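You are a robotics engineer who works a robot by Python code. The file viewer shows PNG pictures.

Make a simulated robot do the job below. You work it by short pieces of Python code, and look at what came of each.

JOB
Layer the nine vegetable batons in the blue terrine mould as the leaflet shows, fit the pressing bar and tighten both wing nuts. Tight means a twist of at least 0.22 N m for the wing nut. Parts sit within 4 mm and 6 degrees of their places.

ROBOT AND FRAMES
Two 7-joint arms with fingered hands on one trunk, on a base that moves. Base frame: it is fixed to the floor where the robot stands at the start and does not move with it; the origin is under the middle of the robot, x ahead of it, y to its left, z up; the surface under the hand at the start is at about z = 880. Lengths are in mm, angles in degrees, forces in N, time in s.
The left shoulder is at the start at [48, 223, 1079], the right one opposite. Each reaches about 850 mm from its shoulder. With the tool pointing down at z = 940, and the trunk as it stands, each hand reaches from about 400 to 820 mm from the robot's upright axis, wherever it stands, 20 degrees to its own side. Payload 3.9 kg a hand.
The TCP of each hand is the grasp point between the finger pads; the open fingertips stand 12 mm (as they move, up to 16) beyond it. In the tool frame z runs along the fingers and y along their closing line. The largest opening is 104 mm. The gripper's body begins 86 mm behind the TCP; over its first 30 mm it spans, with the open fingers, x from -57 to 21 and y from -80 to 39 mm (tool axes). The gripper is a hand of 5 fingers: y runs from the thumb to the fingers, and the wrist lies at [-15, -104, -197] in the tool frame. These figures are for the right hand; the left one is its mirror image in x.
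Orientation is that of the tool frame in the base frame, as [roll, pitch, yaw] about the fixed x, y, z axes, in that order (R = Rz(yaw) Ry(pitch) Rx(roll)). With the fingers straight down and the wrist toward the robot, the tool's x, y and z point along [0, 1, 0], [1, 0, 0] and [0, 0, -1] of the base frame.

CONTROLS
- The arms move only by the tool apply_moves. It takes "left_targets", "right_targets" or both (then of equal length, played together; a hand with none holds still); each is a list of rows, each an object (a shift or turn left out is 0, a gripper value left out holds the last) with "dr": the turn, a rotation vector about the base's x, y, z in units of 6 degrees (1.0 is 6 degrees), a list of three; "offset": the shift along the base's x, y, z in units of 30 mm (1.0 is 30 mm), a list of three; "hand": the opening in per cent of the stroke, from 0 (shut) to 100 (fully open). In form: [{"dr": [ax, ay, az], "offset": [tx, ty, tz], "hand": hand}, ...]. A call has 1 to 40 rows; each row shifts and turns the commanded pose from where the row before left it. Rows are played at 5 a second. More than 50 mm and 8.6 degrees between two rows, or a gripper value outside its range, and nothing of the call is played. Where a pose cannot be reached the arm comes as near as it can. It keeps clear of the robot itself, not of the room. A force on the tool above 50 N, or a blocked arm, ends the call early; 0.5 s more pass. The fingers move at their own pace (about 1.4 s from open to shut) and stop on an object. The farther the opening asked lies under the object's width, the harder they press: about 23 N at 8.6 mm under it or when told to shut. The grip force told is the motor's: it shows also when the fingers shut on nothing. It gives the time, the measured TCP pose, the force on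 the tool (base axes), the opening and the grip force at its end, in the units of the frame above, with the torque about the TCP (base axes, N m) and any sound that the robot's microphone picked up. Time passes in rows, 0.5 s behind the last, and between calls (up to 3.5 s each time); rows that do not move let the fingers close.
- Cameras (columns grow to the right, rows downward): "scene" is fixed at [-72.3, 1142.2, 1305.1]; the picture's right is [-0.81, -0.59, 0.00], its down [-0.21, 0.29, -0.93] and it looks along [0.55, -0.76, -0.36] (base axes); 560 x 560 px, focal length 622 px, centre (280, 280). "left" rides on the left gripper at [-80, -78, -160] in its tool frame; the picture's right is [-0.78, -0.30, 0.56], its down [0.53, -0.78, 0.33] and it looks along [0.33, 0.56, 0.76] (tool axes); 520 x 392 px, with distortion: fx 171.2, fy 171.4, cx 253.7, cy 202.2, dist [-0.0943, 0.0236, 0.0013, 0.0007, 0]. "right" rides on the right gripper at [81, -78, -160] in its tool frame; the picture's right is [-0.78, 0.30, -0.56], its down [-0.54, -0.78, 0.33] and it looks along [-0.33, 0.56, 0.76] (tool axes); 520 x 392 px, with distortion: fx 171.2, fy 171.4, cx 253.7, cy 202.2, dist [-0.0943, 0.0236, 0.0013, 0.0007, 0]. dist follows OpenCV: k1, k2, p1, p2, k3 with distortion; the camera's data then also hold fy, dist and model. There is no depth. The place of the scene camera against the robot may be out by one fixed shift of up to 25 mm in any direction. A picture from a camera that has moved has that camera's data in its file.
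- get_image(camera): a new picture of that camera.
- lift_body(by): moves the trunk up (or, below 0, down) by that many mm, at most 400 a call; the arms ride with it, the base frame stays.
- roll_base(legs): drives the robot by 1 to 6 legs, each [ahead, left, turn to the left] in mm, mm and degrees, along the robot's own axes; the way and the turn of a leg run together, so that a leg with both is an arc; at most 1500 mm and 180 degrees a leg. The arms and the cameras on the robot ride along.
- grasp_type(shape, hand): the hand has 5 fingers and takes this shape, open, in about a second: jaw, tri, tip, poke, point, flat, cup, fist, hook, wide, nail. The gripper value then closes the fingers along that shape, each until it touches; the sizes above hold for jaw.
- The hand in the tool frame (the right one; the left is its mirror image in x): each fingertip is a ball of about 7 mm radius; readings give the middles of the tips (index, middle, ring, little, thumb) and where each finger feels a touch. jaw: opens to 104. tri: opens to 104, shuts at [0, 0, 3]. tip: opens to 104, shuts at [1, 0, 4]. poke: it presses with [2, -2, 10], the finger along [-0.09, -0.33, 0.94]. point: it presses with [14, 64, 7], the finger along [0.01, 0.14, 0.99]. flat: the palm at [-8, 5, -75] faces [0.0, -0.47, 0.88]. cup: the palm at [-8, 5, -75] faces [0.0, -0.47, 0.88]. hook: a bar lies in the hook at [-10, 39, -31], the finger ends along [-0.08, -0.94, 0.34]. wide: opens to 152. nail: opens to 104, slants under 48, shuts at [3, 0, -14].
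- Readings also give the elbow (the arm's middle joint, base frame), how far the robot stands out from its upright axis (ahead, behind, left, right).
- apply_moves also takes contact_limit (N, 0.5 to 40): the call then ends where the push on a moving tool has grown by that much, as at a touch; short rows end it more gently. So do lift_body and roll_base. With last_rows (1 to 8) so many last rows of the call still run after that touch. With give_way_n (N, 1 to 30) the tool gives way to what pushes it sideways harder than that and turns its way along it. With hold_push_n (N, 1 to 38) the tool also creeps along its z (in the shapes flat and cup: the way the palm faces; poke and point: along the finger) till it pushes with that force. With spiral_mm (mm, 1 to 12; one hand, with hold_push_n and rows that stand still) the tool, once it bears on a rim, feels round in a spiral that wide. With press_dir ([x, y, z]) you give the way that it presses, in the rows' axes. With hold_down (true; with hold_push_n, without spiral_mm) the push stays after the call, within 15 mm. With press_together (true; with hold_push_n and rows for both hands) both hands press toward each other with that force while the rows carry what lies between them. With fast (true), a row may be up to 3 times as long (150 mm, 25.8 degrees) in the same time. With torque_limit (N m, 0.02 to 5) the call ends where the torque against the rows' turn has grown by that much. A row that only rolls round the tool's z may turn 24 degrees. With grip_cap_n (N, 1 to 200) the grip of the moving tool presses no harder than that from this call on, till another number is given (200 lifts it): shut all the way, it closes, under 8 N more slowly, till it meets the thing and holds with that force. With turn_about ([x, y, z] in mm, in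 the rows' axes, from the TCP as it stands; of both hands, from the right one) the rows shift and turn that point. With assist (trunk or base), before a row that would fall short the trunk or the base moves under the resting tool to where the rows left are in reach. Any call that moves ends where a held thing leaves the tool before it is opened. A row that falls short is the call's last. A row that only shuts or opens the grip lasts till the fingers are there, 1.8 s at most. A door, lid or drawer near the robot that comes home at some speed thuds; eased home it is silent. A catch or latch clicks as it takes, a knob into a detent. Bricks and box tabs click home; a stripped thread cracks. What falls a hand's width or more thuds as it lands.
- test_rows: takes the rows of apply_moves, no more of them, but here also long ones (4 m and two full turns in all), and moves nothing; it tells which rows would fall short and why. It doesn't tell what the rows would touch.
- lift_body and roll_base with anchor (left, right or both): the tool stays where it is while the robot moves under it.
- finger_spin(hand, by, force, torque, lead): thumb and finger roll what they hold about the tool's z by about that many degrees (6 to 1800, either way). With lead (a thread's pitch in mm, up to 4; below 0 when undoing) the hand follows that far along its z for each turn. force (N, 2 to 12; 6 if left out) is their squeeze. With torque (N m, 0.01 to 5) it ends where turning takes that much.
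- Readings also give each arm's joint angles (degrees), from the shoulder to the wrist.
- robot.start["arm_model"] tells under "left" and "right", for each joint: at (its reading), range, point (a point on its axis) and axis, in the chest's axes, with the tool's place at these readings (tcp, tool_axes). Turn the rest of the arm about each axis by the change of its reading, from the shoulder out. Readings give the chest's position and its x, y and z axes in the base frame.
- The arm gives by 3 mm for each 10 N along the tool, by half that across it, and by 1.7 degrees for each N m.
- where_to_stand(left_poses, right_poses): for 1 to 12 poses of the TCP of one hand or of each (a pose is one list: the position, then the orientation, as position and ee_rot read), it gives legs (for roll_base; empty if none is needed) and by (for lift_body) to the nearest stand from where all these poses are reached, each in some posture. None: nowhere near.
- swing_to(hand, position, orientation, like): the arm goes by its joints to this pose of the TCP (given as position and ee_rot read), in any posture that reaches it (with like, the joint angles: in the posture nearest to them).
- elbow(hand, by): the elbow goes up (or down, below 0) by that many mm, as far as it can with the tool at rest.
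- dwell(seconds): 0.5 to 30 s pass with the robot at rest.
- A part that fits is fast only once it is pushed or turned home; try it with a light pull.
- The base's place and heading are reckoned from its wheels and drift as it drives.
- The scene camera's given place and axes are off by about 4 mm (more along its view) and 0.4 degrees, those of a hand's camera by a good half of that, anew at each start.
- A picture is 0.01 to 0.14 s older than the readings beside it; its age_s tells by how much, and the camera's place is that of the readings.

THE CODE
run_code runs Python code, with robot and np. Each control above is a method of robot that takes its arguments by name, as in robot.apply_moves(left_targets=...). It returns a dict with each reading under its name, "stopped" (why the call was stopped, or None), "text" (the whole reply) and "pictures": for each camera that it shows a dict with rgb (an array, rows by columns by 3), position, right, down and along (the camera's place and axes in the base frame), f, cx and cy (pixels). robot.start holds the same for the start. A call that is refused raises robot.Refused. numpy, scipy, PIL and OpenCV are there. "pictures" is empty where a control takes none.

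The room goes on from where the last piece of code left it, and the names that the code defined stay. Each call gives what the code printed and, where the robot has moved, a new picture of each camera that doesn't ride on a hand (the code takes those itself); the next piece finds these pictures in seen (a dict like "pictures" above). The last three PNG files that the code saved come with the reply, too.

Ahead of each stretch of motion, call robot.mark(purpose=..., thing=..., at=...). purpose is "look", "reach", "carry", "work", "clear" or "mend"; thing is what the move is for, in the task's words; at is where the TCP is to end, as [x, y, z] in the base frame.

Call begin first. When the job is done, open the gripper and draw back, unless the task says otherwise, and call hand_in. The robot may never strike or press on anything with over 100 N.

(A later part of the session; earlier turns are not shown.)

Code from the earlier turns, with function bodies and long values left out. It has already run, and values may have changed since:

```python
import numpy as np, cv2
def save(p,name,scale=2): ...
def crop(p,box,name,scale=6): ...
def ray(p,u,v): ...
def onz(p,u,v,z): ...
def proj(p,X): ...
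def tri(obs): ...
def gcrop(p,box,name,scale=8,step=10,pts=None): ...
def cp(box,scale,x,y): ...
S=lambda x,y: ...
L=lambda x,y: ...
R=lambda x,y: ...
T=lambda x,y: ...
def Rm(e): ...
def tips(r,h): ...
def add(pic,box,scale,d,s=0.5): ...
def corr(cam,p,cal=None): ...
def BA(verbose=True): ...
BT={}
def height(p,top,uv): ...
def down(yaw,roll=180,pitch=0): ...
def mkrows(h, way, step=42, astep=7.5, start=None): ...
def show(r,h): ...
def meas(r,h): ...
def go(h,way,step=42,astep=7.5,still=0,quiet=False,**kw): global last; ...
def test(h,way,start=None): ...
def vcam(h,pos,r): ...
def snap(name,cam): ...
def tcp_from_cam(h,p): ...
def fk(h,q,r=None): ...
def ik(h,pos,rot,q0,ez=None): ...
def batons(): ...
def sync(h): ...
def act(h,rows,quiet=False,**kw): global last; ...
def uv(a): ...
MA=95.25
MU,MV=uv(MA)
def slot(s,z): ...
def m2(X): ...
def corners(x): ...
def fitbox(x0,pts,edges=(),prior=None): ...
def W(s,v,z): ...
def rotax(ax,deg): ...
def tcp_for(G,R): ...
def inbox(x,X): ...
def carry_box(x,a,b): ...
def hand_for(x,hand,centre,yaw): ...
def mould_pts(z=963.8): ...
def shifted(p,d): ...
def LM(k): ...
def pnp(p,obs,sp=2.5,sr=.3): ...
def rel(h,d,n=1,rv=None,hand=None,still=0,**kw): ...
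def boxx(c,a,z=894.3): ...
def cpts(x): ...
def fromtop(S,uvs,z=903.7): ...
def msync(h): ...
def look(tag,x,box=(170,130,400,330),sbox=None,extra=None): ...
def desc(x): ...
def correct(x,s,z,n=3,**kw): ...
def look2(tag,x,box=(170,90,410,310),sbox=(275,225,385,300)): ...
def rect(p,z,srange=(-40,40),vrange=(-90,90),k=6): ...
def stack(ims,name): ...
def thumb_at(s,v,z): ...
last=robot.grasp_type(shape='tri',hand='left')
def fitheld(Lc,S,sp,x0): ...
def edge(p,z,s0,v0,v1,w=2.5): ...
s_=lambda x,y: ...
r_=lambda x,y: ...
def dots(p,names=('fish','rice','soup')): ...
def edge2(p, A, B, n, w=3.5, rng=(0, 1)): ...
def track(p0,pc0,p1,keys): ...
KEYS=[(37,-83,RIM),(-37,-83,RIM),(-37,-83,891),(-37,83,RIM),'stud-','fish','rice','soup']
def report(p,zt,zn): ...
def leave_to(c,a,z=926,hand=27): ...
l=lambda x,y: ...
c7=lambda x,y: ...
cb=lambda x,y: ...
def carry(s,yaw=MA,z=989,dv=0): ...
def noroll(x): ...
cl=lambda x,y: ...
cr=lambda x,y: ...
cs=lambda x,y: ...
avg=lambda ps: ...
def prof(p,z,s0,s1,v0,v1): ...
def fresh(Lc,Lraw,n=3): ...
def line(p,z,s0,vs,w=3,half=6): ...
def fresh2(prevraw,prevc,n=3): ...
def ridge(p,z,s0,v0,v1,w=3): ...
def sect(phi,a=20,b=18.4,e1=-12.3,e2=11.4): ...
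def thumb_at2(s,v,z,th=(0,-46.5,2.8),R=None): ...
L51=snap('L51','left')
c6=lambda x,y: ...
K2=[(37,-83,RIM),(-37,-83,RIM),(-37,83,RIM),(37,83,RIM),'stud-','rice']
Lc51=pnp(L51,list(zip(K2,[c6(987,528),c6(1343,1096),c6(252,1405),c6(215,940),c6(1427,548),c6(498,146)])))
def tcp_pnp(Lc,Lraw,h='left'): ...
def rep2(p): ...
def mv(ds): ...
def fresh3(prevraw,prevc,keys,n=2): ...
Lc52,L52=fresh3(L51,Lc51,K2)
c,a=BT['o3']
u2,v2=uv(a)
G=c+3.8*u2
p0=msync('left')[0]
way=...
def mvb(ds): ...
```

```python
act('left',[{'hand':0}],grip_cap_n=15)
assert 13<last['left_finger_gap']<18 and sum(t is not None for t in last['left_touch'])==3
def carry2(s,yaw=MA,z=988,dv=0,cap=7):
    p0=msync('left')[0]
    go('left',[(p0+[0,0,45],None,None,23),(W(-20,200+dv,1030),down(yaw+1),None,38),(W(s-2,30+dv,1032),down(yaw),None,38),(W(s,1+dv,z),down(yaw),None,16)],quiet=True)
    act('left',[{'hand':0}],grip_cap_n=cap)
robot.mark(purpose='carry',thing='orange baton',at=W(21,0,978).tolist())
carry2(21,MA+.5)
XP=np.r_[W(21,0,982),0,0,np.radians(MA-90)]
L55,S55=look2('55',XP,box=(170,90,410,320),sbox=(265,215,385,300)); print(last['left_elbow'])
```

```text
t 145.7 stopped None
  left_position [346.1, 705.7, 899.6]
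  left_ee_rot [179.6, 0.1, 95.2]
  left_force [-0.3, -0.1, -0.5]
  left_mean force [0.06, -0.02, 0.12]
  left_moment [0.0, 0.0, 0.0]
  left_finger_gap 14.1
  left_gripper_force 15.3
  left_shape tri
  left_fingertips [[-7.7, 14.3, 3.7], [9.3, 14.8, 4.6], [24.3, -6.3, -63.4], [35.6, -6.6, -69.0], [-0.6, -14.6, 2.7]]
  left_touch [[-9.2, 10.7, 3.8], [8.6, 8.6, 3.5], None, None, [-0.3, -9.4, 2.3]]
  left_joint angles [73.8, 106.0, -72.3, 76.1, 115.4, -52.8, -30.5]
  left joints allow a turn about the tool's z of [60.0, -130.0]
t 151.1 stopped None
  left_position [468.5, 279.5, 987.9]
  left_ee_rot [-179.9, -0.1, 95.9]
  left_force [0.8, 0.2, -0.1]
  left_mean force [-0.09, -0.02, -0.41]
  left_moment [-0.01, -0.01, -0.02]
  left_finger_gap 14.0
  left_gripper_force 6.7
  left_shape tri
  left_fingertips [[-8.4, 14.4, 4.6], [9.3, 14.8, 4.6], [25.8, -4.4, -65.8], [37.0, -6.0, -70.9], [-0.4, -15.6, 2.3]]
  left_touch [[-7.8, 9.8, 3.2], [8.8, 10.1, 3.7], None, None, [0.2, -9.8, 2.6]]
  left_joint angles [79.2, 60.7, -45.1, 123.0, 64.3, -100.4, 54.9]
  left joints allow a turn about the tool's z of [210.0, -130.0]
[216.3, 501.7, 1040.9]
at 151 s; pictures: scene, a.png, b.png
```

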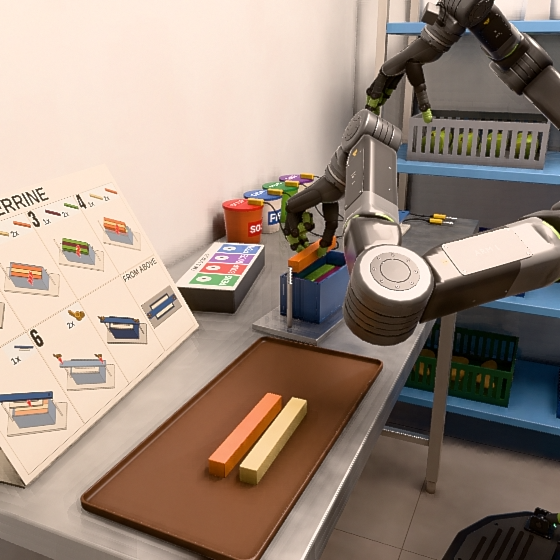

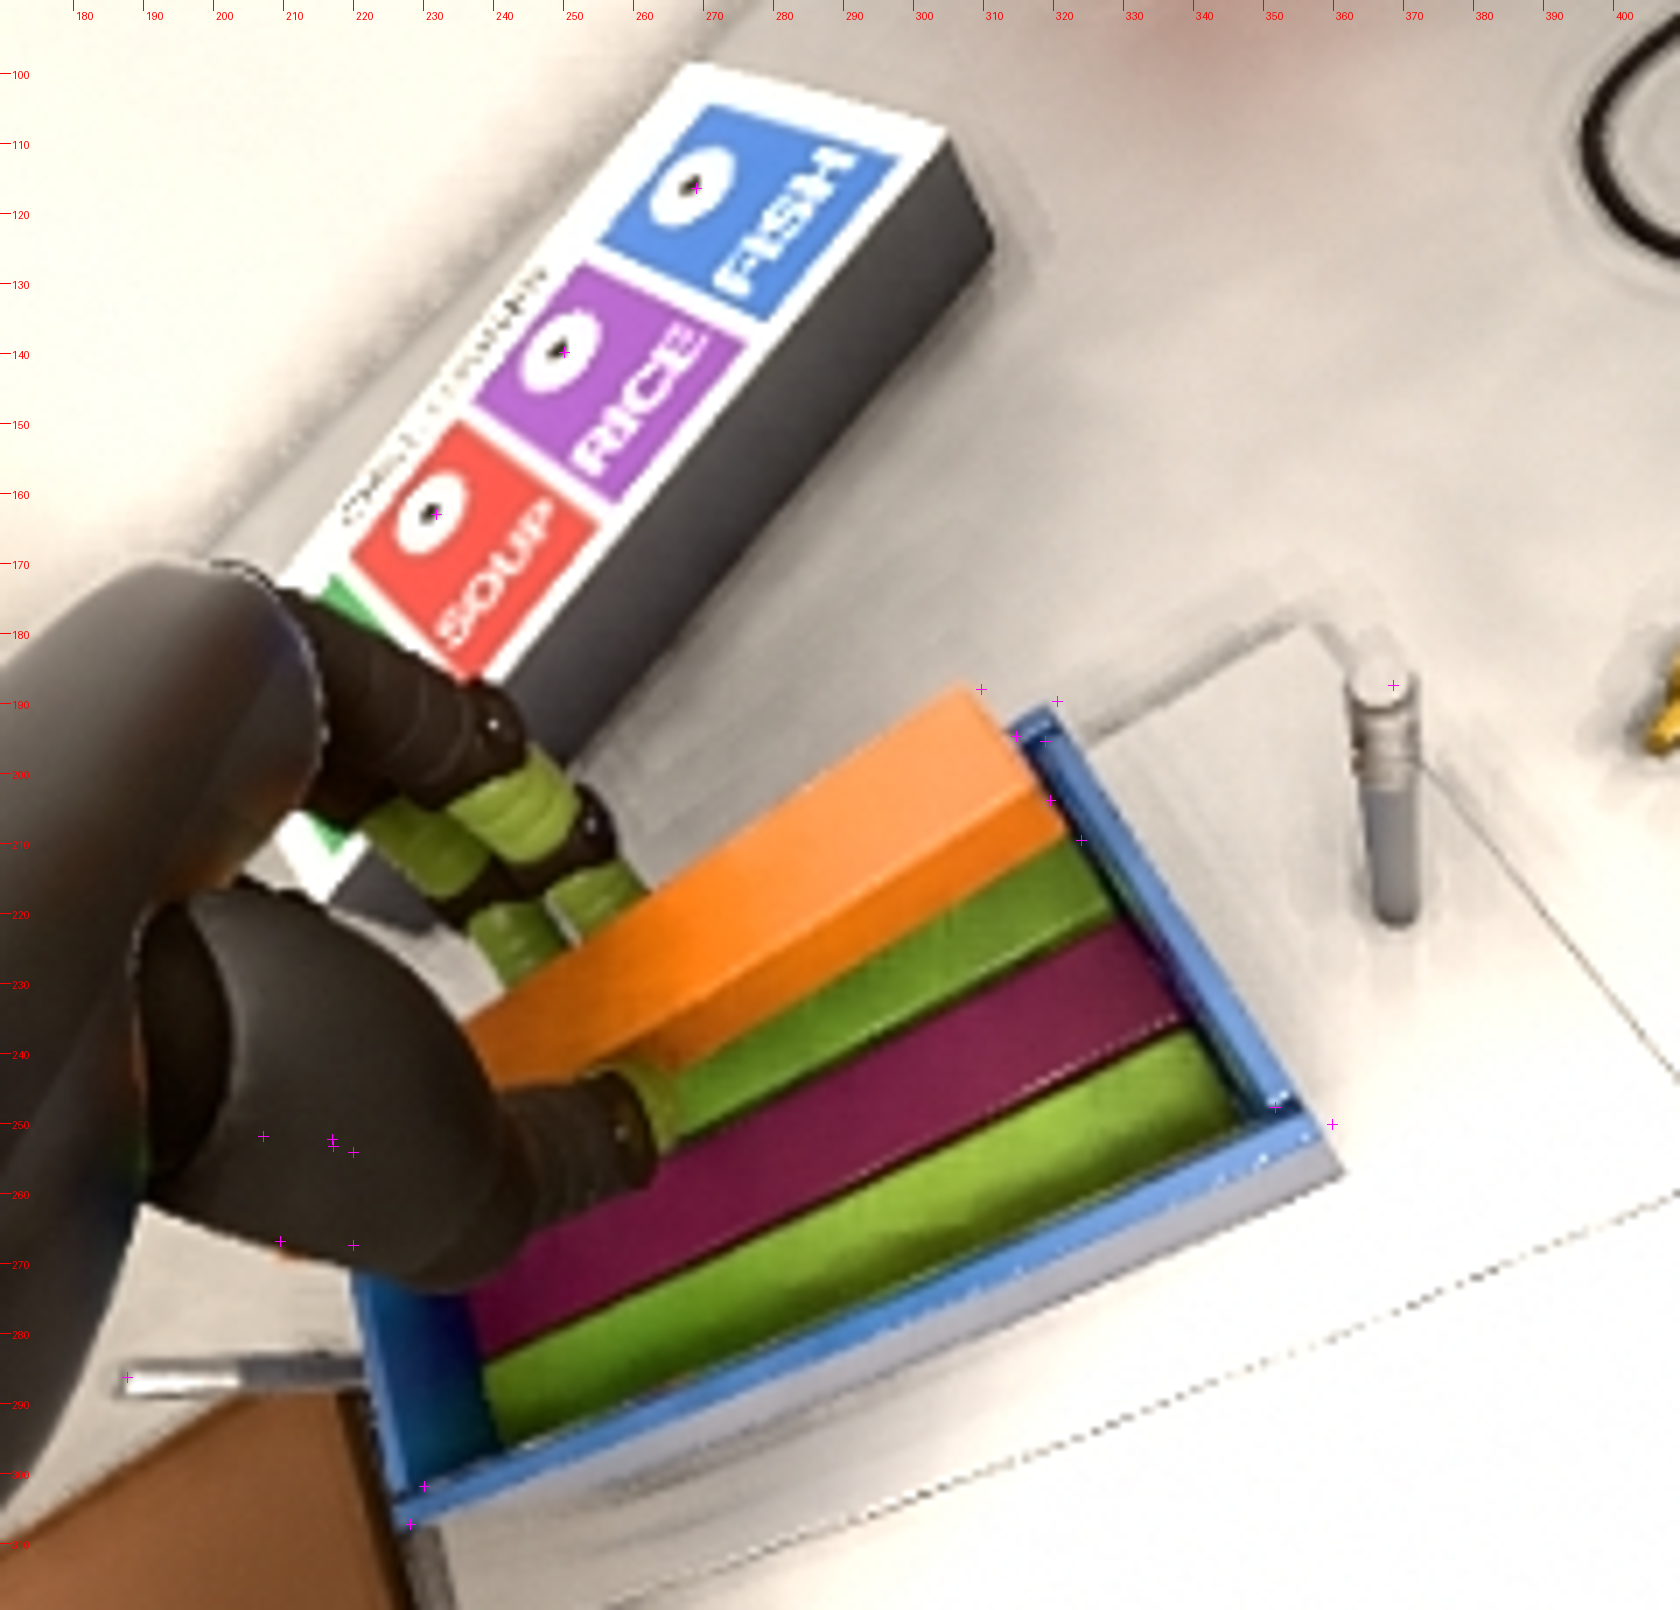

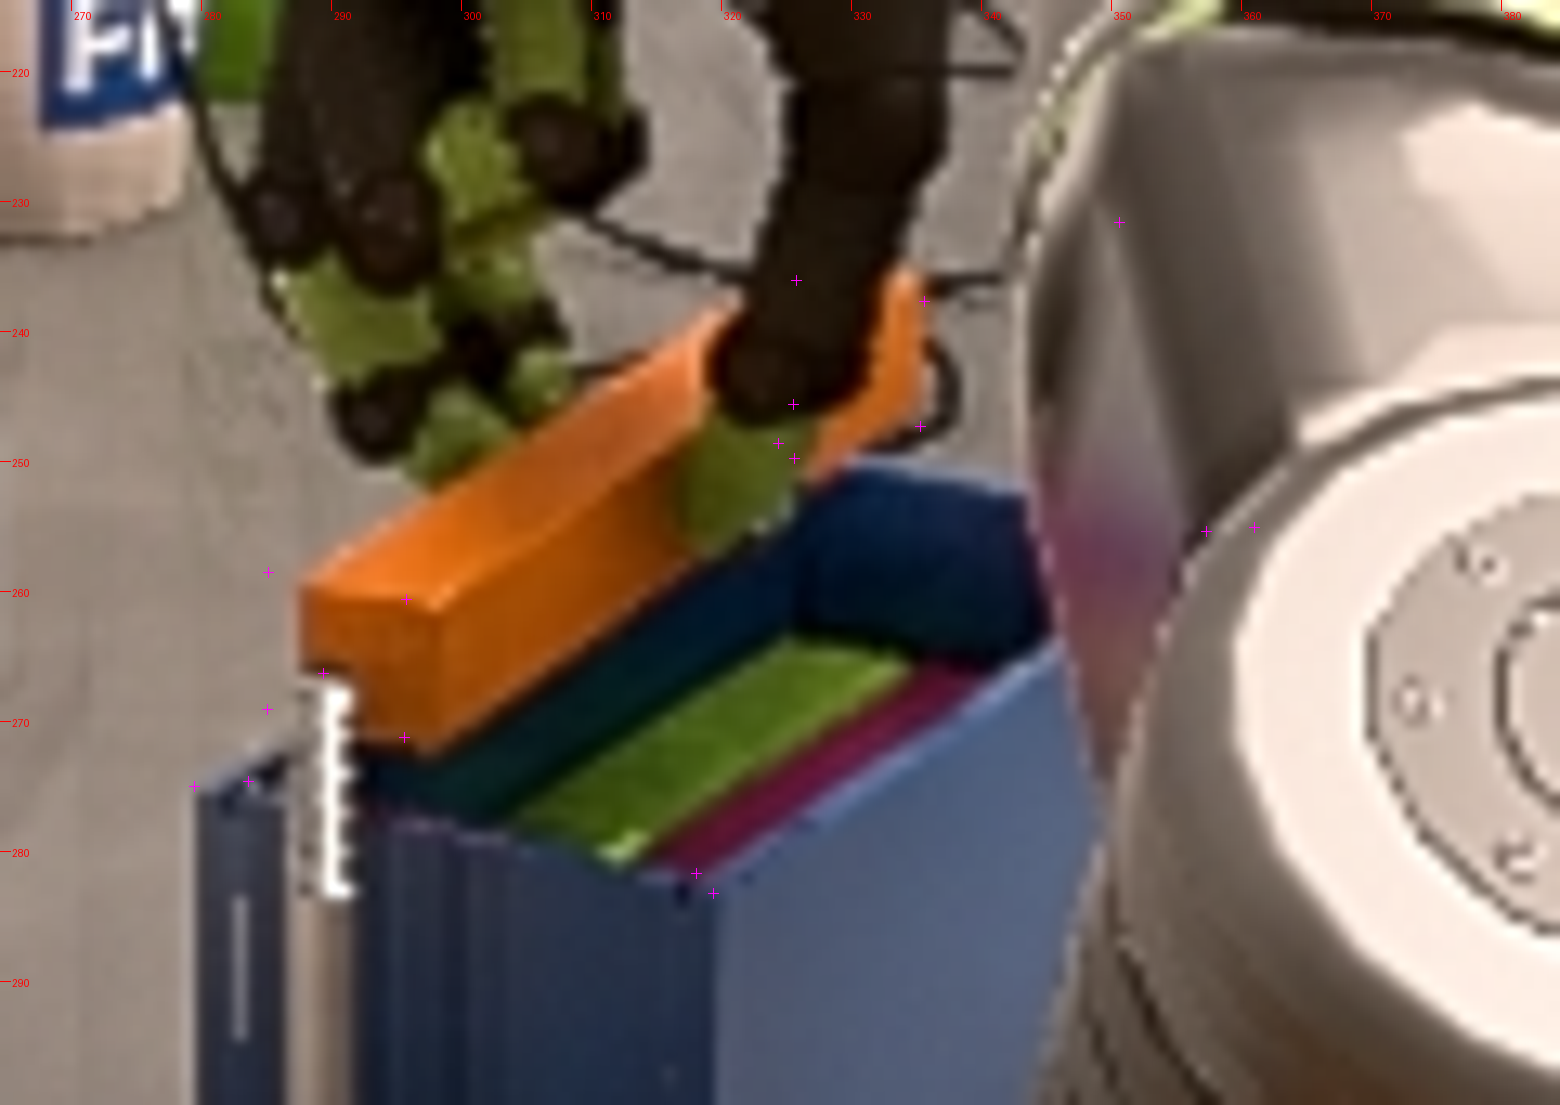

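```python
Lc55=pnp(L55,list(zip(KEYS,[c7(1046,703),c7(1319,1131),c7(1346,1173),c7(396,1532),c7(1380,683),c7(691,186),c7(559,351),c7(431,513)])))
INP=[((1,-1,1),c7(962,681)),((-1,-1,1),c7(1033,781)),((-1,-1,-1),c7(1066,828))]
INE=[((1,1,1),(1,-1,1),c7(650,893)),((1,1,1),(1,-1,1),c7(467,1024)),((-1,1,1),(-1,-1,1),c7(640,1033)),((-1,1,-1),(-1,-1,-1),c7(690,1066))]
cs=lambda x,y: cp((265,215),13,x,y)
XB=fitheld(Lc55,S55,[((1,1,1),cs(300,588)),((-1,1,1),cs(441,610)),((-1,1,-1),cs(438,756)),((-1,-1,1),cs(921,275)),((-1,-1,-1),cs(920,410))],XP)
desc(XB); print(inbox(XB,meas(last,'left')[0]), m2(meas(last,'left')[0]))
line(Lc55,936,31.5,[-66,-50,-30],w=1.5); line(Lc55,936,-12,[-66,-30,0,30,60],w=1.5);
```

```text
pnp [-0.2 -1.9 -2.7] [ 0.1 -0.1  0.1] res [-0.  -0.1  0.2 -0.1  0.1 -0.2 -0.2 -0.4  0.2  0.4 -0.1  0.2 -0.2  0.1
 -0.2  0.2]
res [-0.4 -0.5 -0.2  0.4  0.6  0.  -0.2  0.3 -0.1  0.2  0.4 -0.5 -0.2  0.5
 -0.  -0.2  0.   0.6 -0.5 -0. ]
s,v,z [ 19.3  -0.8 982.3] roll,pitch,yaw err [ 1.9 -1.4  2.1]
[1.9 1.1 5.7] [ 21.3   0.5 987.9]
  z 936 [30.0, 30.0, 30.4] s(0) 30.69 yaw -0.66
  z 936 [-11.9, -11.9, -11.8, -11.75, -11.7] s(0) -11.81 yaw -0.1
at 151 s; pictures: none, as the robot has not moved
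```

```python
XP=correct(XB,20.5,971.8)
L56,S56=look2('56',XP,box=(170,90,410,320),sbox=(265,215,385,300))
Lc56,L56=fresh3(L55,Lc55,KEYS)
XB=fitbox(XP,[(Lc56,)+q for q in INP],[(Lc56,)+q for q in INE],prior=np.array([3,3,1,.03,.03,.05])); desc(XB)
line(Lc56,XB[2]+9.2,30.5,[-66,-50,-30,-10,10],w=2); line(Lc56,XB[2]-9.2,10.5,[-66,-50,-30,-10],w=2);
```

```text
t 152.3 stopped None
  left_position [467.8, 280.2, 976.7]
  left_ee_rot [178.7, -1.5, 93.8]
  left_force [-0.1, -0.3, -0.1]
  left_moment [0.05, -0.01, 0.04]
  left_finger_gap 13.9
  left_gripper_force 7.3
  left_shape tri
  left_fingertips [[-8.4, 14.4, 4.6], [8.3, 14.5, 4.1], [25.8, -4.4, -65.8], [37.0, -6.0, -70.9], [-0.4, -15.6, 2.3]]
  left_touch [[-7.3, 10.1, 4.1], [8.0, 10.3, 4.1], None, None, [0.2, -9.5, 2.0]]
  left_joint angles [77.3, 62.1, -45.5, 124.7, 62.3, -97.7, 52.9]
  left joints allow a turn about the tool's z of [210.0, -130.0]
[ 20.7   1.3 976.7] aim [ 22.4   1.1 977.5]
pnp [-0.6 -1.7 -3.2] [ 0.  -0.1 -0. ] res [-0.  -0.4  0.3  0.1 -0.3 -0.3 -0.   0.3 -0.   0.2 -0.  -0.   0.  -0. ]
res [-0.3 -0.3 -0.1  0.1  0.3 -0.  -0.1  0.5 -0.4 -0.1 -0.1  0.2 -0.2  0.4
  0.2  0.1]
s,v,z [ 20.2   1.2 971.4] roll,pitch,yaw err [0.7 1.3 0.6]
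  z 980.6 [29.8, 30.0, 29.95, 30.15, 30.05] s(0) 30.09 yaw -0.19
  z 962.2 [9.75, 9.8, 9.95, 10.25] s(0) 10.28 yaw -0.51
at 152 s; pictures: scene, a.png, b.png
```

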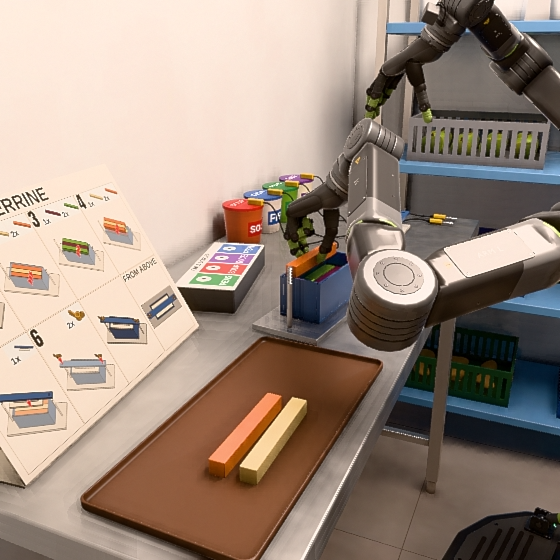

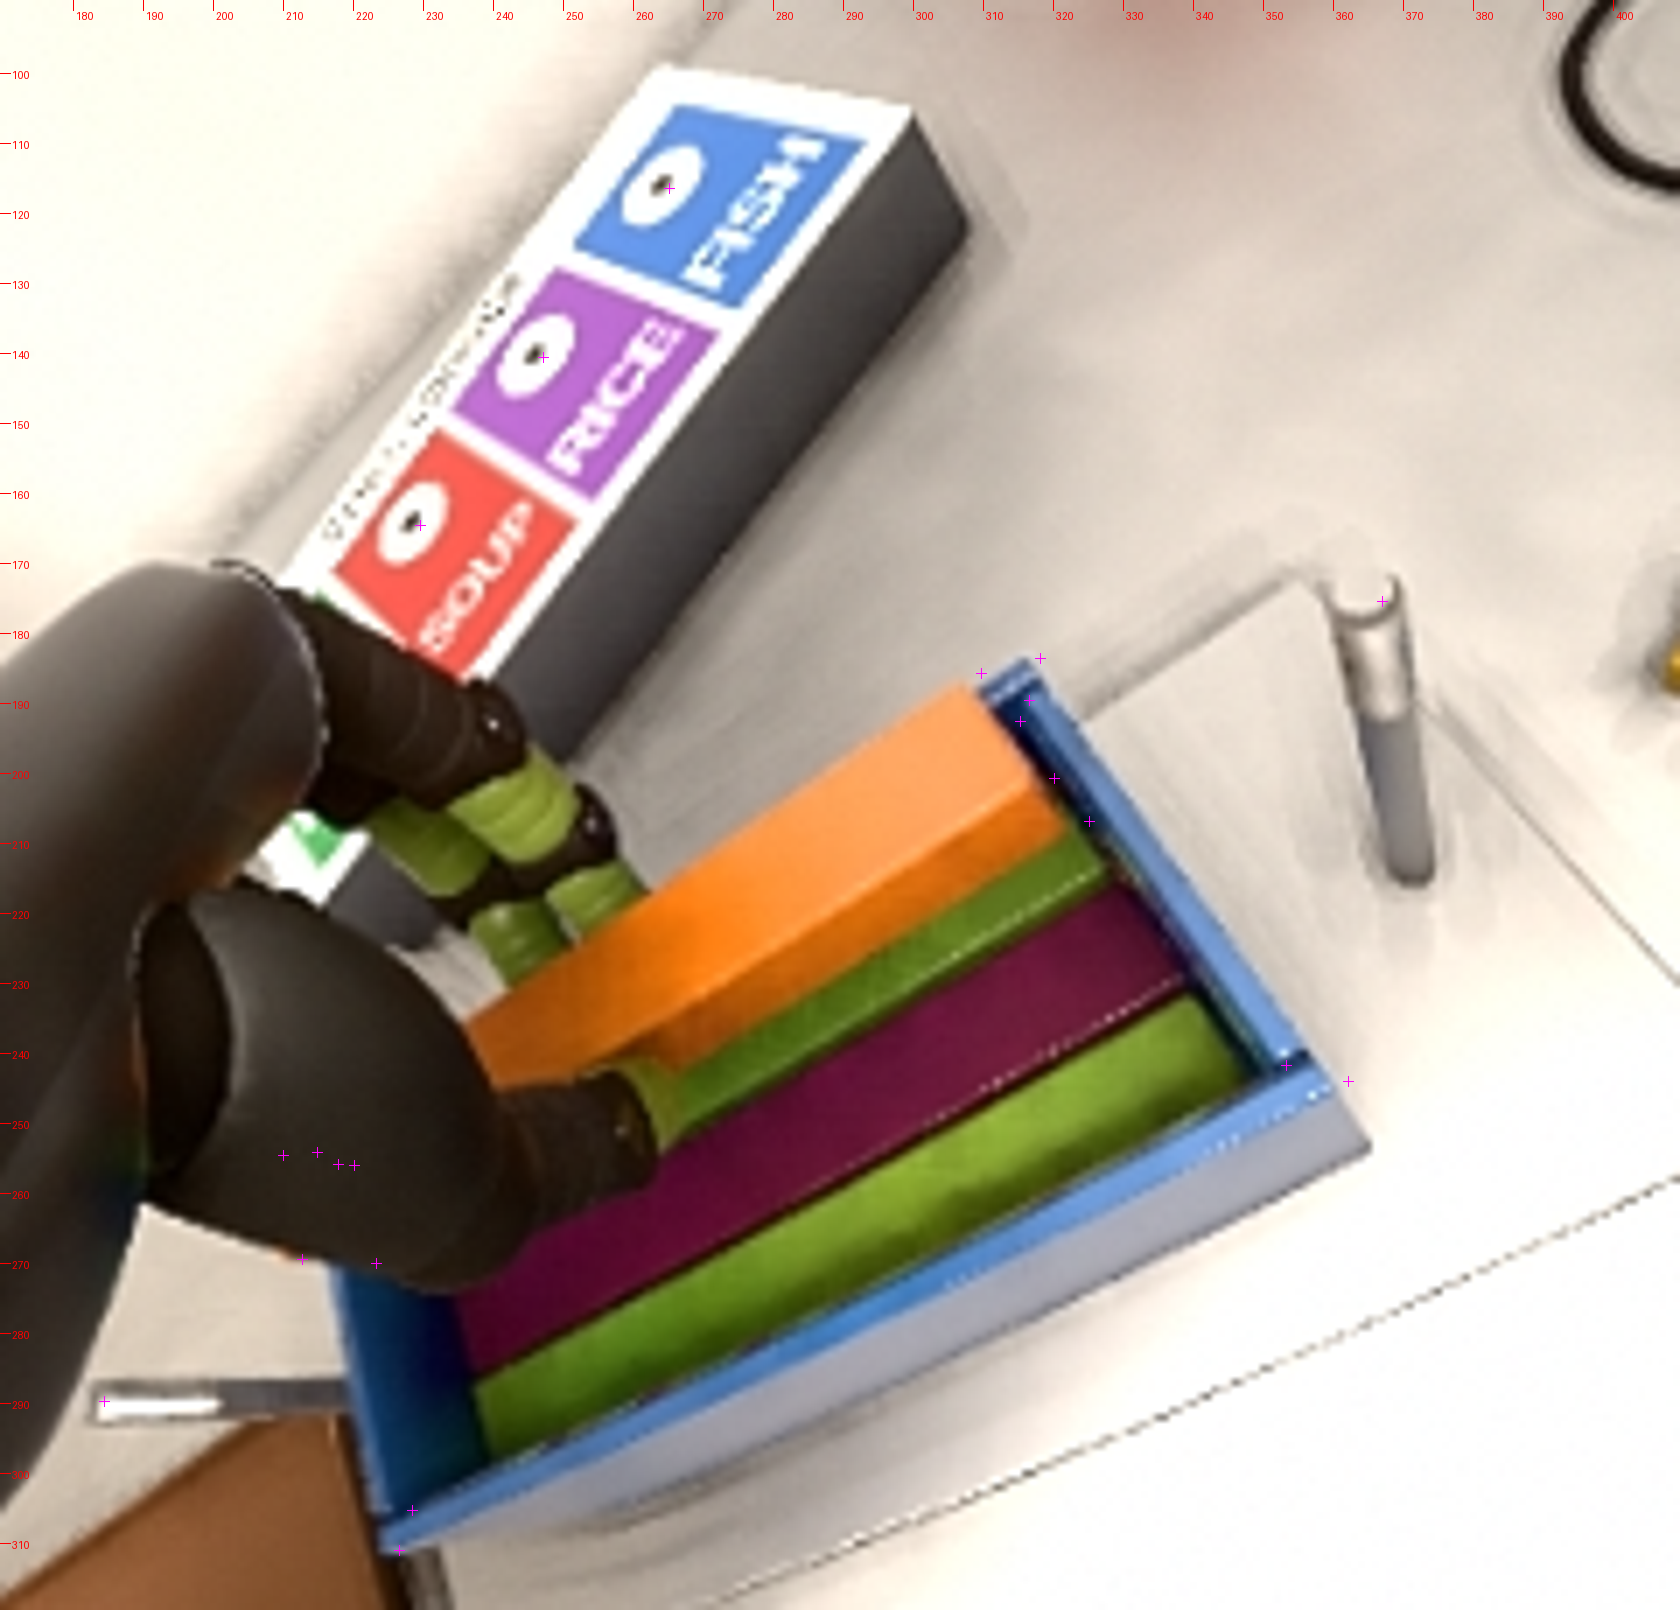

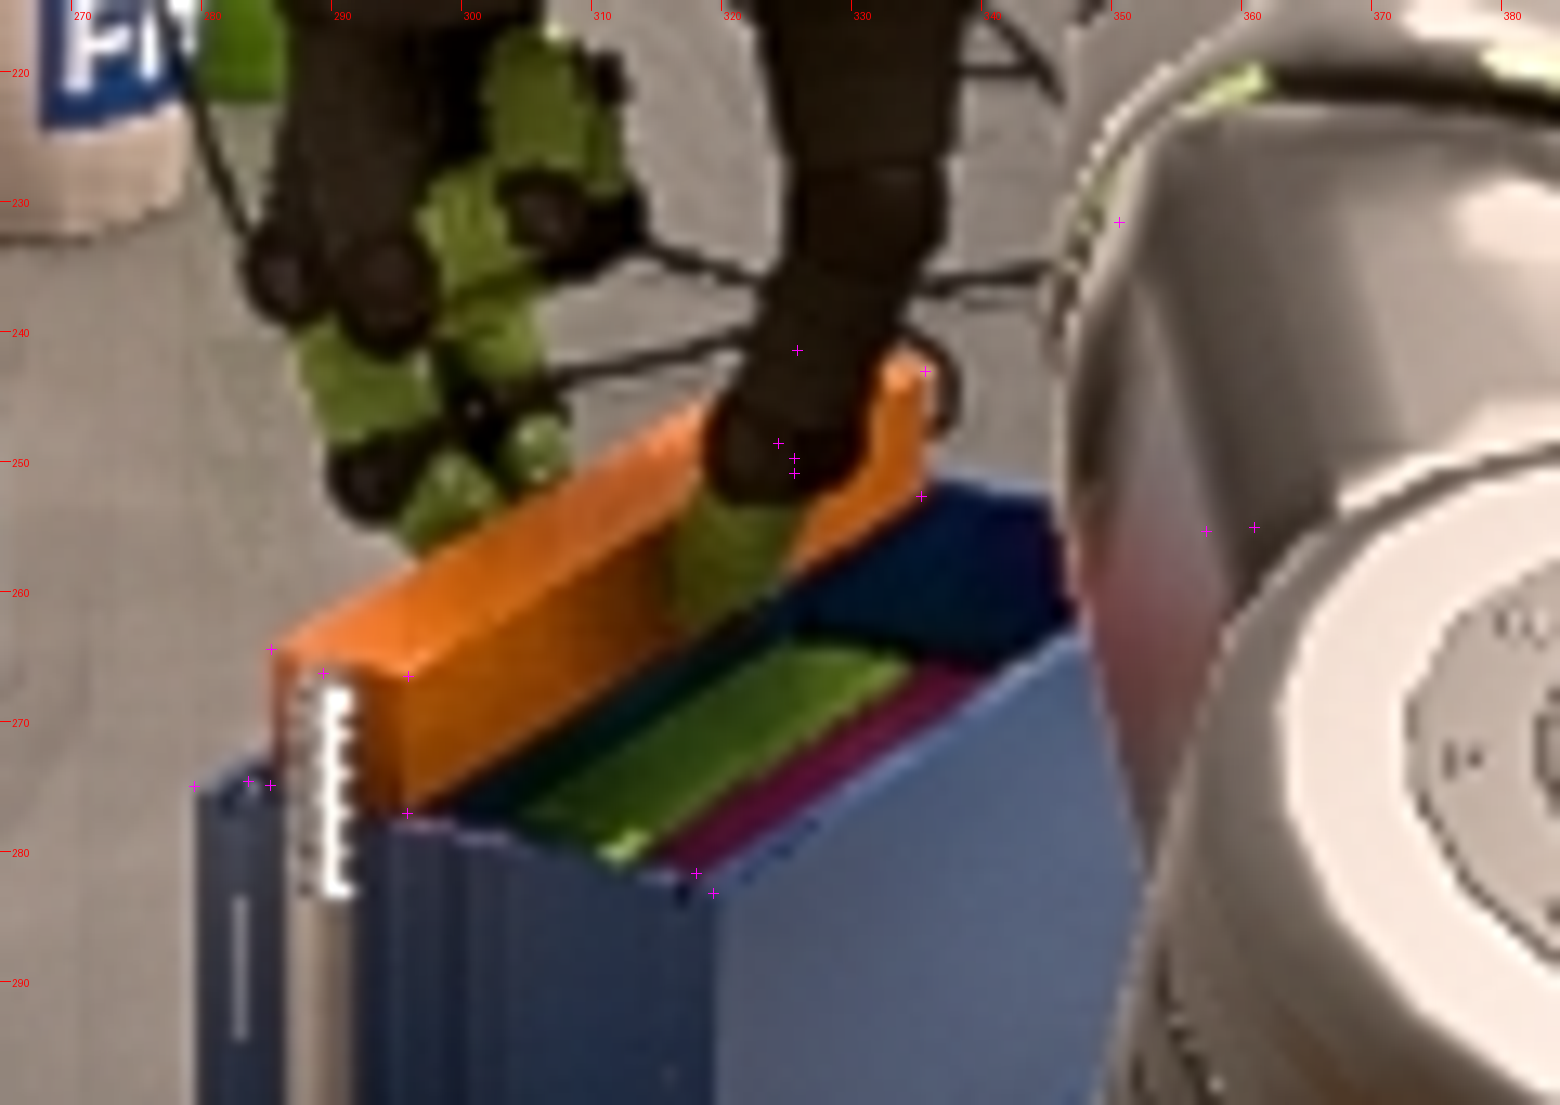

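```python
robot.mark(purpose='clear',thing='orange baton',at=last['left_position'])
act('left',[{'hand':30}])
Lc57,L57=fresh3(L56,Lc56,KEYS); R57=snap('R57','right')
gcrop(Lc57,(170,140,410,320),'a.png',6); stack([rect(Lc57,954.5),rect(R57,954.5)],'b.png')
```

```text
t 153.8 stopped None
  left_position [466.5, 280.5, 977.6]
  left_ee_rot [178.5, -1.5, 93.7]
  left_force [0.2, -0.1, -0.1]
  left_mean force [-0.13, 0.09, -0.26]
  left_moment [0.02, -0.01, -0.03]
  left_finger_gap 32.7
  left_gripper_force 0.0
  left_shape tri
  left_fingertips [[-9.0, 22.5, 4.2], [7.7, 22.4, 2.9], [26.3, -6.5, -56.7], [37.0, -8.0, -63.7], [-0.7, -23.9, 2.7]]
  left_joint angles [77.2, 62.2, -45.5, 124.9, 62.3, -97.6, 53.1]
  left joints allow a turn about the tool's z of [210.0, -130.0]
pnp [-1.6 -0.6 -1.9] [-0.  -0.1  0. ] res [ 0.1  0.2 -0.1 -0.  -0.2 -0.1  0.2  0.2  0.1 -0.1 -0.  -0.   0.  -0.2
  0.  -0. ]
at 154 s; pictures: scene, a.png, b.png
```

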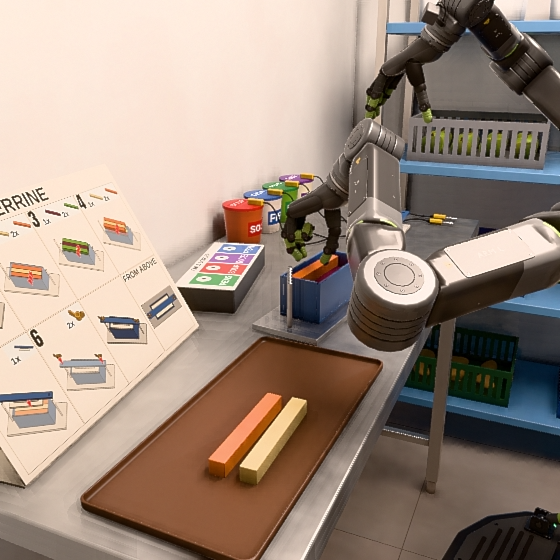

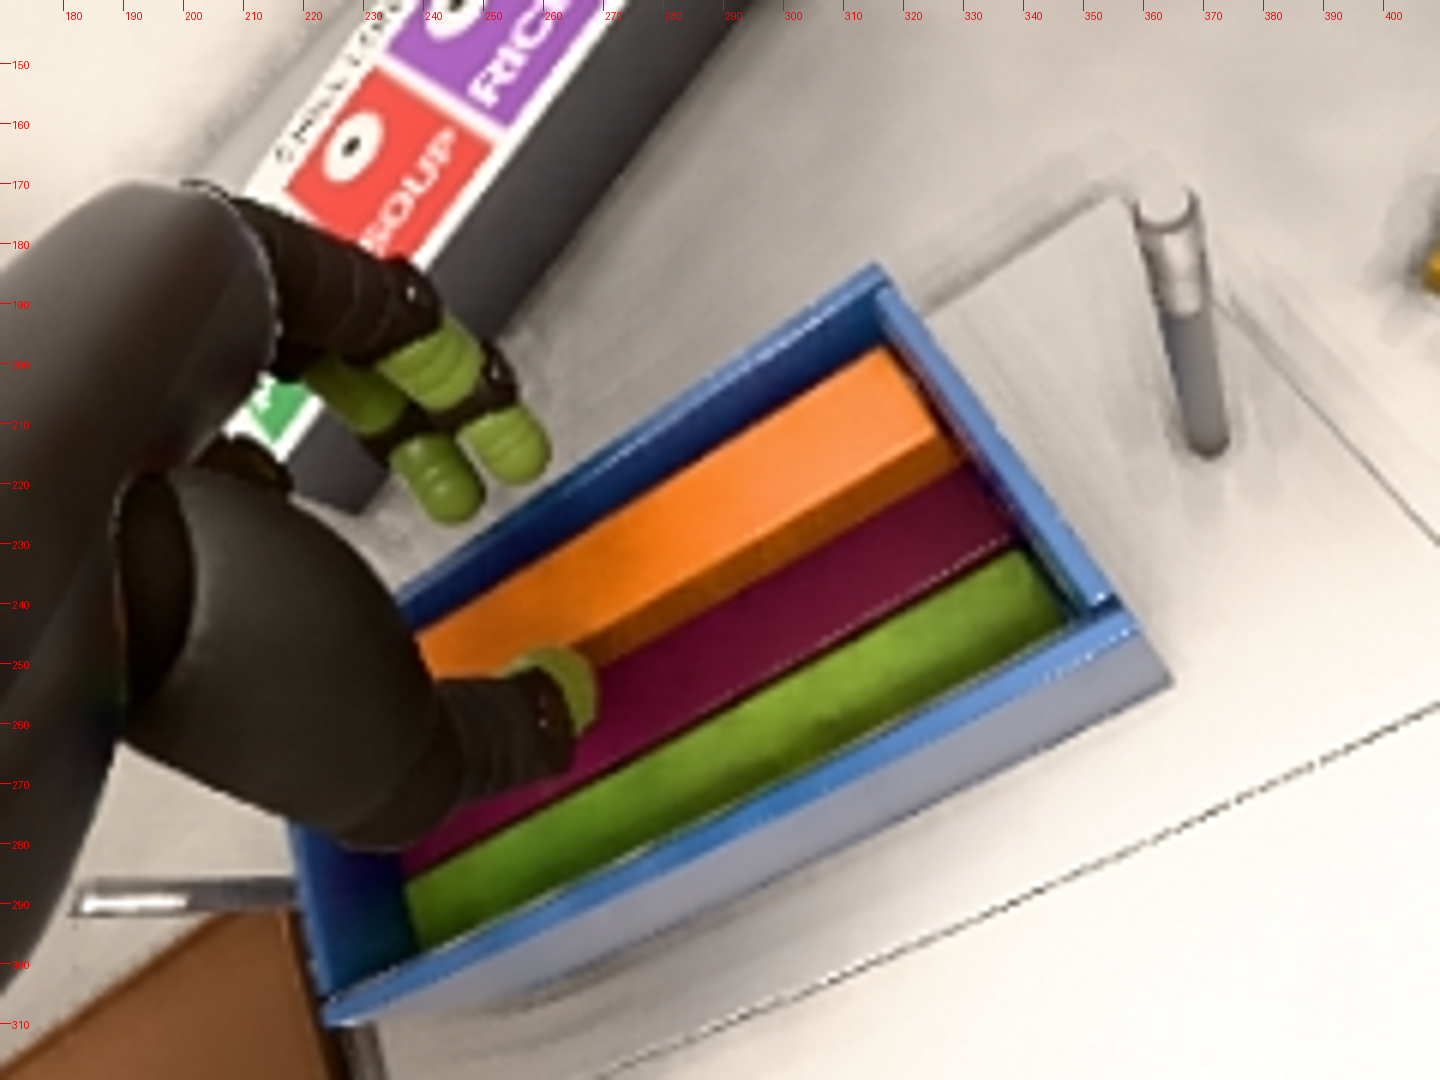

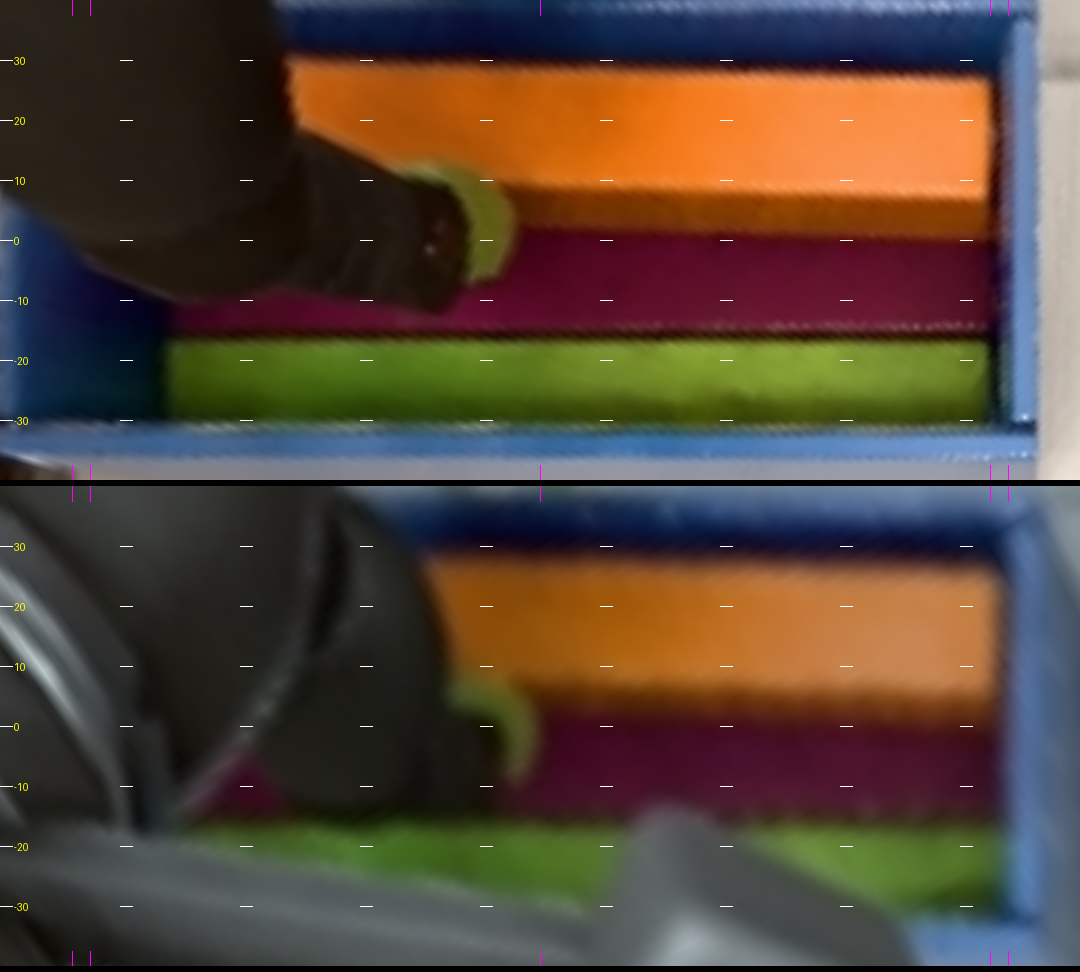

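```python
robot.mark(purpose='work',thing='orange baton',at=W(39,-3,954).tolist())
rows=mv([(4,-2,0),(4,-2,-6),(1,-1,-10),(1,0,-7.5),(3.5,0,0),(3.5,0,0),(3,0,0)]); rows[0]['hand']=48
act('left',rows,contact_limit=2.5)
print([m2(t) for t in tips(last,'left')[[0,4]]])
Lc58,L58=fresh3(L57,Lc57,KEYS)
stack([rect(Lc58,954.5)],'b.png'); line(Lc58,954.5,31,[-66,-50,-30,-10],w=2);
```

```text
t 156.1 stopped None
  left_position [488.5, 275.8, 954.6]
  left_ee_rot [178.4, -1.6, 93.7]
  left_force [-1.7, -0.3, 0.6]
  left_moment [-0.04, 0.04, 0.01]
  left_finger_gap 50.8
  left_gripper_force 0.0
  left_shape tri
  left_fingertips [[-8.8, 32.3, 3.9], [7.7, 31.6, 4.4], [25.0, -6.7, -54.9], [37.0, -7.4, -62.5], [-0.5, -34.2, 3.5]]
  left_touch [None, None, None, None, [0.4, -28.7, 2.7]]
  left_joint angles [74.6, 60.1, -47.6, 122.0, 57.9, -94.5, 52.3]
  left joints allow a turn about the tool's z of [210.0, -130.0]
[array([ 73.1, -14.6, 951.4]), array([  6.8,  -4.4, 950.1])]
pnp [-0.7  0.4 -0.9] [-0.2  0.   0. ] res [ 0.5 -0.8 -0.5  1.   0.2 -0.7 -0.1  0.3 -0.1  0.3  0.1 -0.1]
  z 954.5 [32.3, 32.4, 32.5, 32.55] s(0) 32.61 yaw -0.26
at 156 s; pictures: scene, b.png
```

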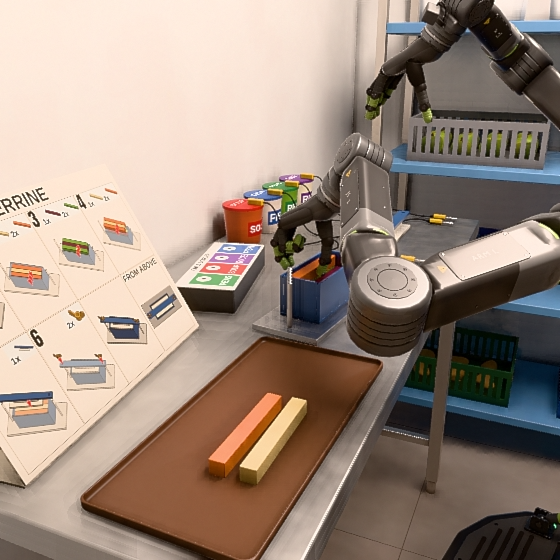

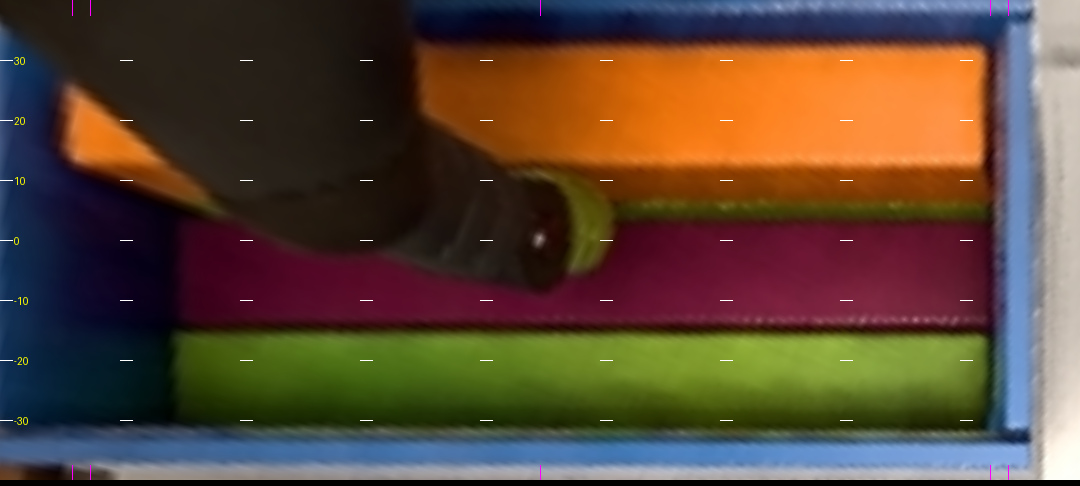

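```python
S58=snap('S58','scene'); gcrop(S58,(195,380,320,495),'a.png',11,pts=np.vstack([cpts(boxx(*BT[k],894.5)) for k in ('y1','o4')]))
```

```text
at 156 s; pictures: a.png
```

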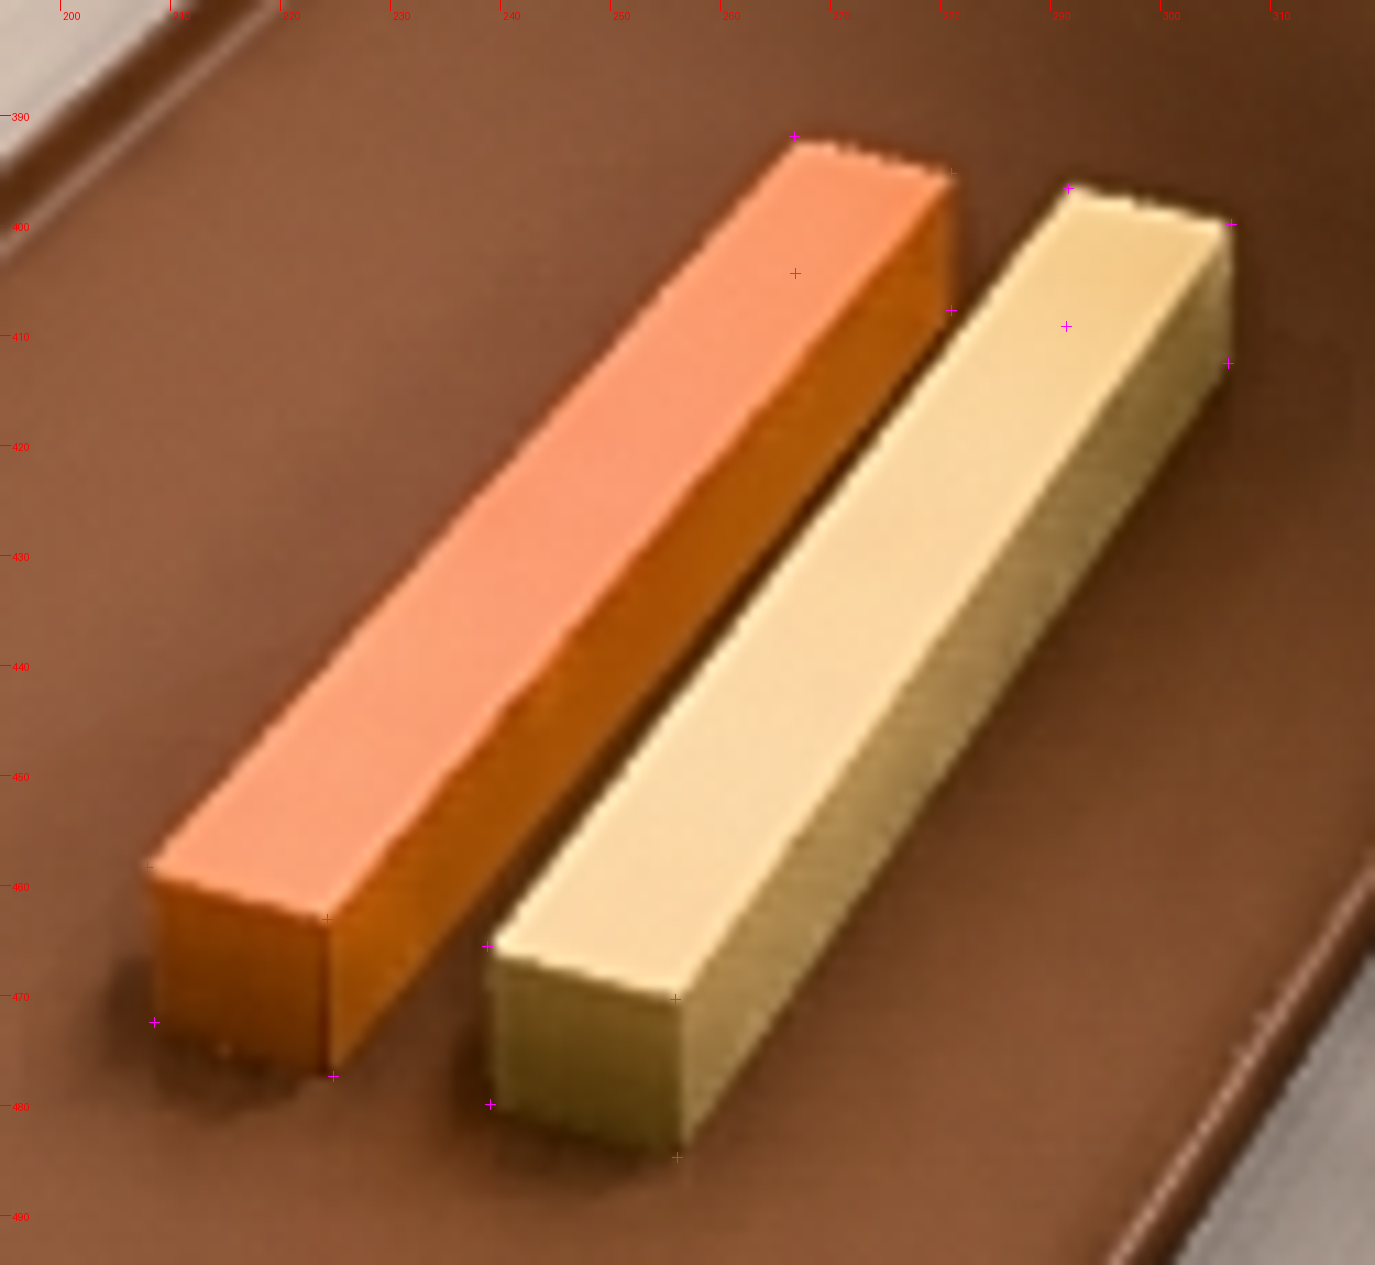

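```python
c,a=BT['o4']; u2,v2=uv(a); G=c+5*u2+1.5*v2
robot.mark(purpose='reach',thing='orange baton',at=[G[0]+7,G[1]+1,900])
p0=msync('left')[0]
way=[(p0+[-5,0,14],None,None,15),(p0+[-12,14,50],None,None,40),(W(0,130,1034),down(a-2),27),([G[0]+25,G[1]-100,1005],down(a)),([G[0]+2,G[1]-10,955],down(a)),([G[0],G[1],920],down(a),27,20)]
go('left',way,still=2)
L59,S59=look('59',boxx(c,a,894.5),box=(190,130,420,330),extra=cpts(boxx(*BT['y1'],894.5)),sbox=(170,370,330,510))
print([np.round([(t-c)@u2,(t-c)@v2,t[2]],1) for t in tips(last,'left')[[0,1,4]]])
```

```text
t 160.5 stopped None
  left_position [311.7, 665.6, 920.2]
  left_ee_rot [179.9, 0.1, 101.9]
  left_force [0.2, -0.3, -0.9]
  left_mean force [-0.06, -0.17, -0.23]
  left_moment [0.0, -0.02, 0.03]
  left_finger_gap 27.7
  left_gripper_force 0.0
  left_shape tri
  left_fingertips [[-8.9, 21.1, 3.7], [8.9, 21.4, 4.1], [25.0, -6.7, -54.9], [36.6, -8.2, -62.6], [0.1, -21.6, 3.3]]
  left_joint angles [78.3, 115.6, -74.2, 93.0, 105.5, -51.5, -12.4]
  left joints allow a turn about the tool's z of [90.0, -110.0]
  rows 18 cmd [311.5 666.1 920. ] err [ 0.2 -0.5  0.2]
cam tcp [309.8 666.4 918.4] elbow [-69.7, 527.6, 1129.6]
sbox (170, 370, 330, 510)
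[array([ 26.3,  -7.9, 916.6]), array([ 26.5,   9.9, 916.1]), array([-16.5,   1. , 916.9])]
at 161 s; pictures: scene, a.png, b.png
```

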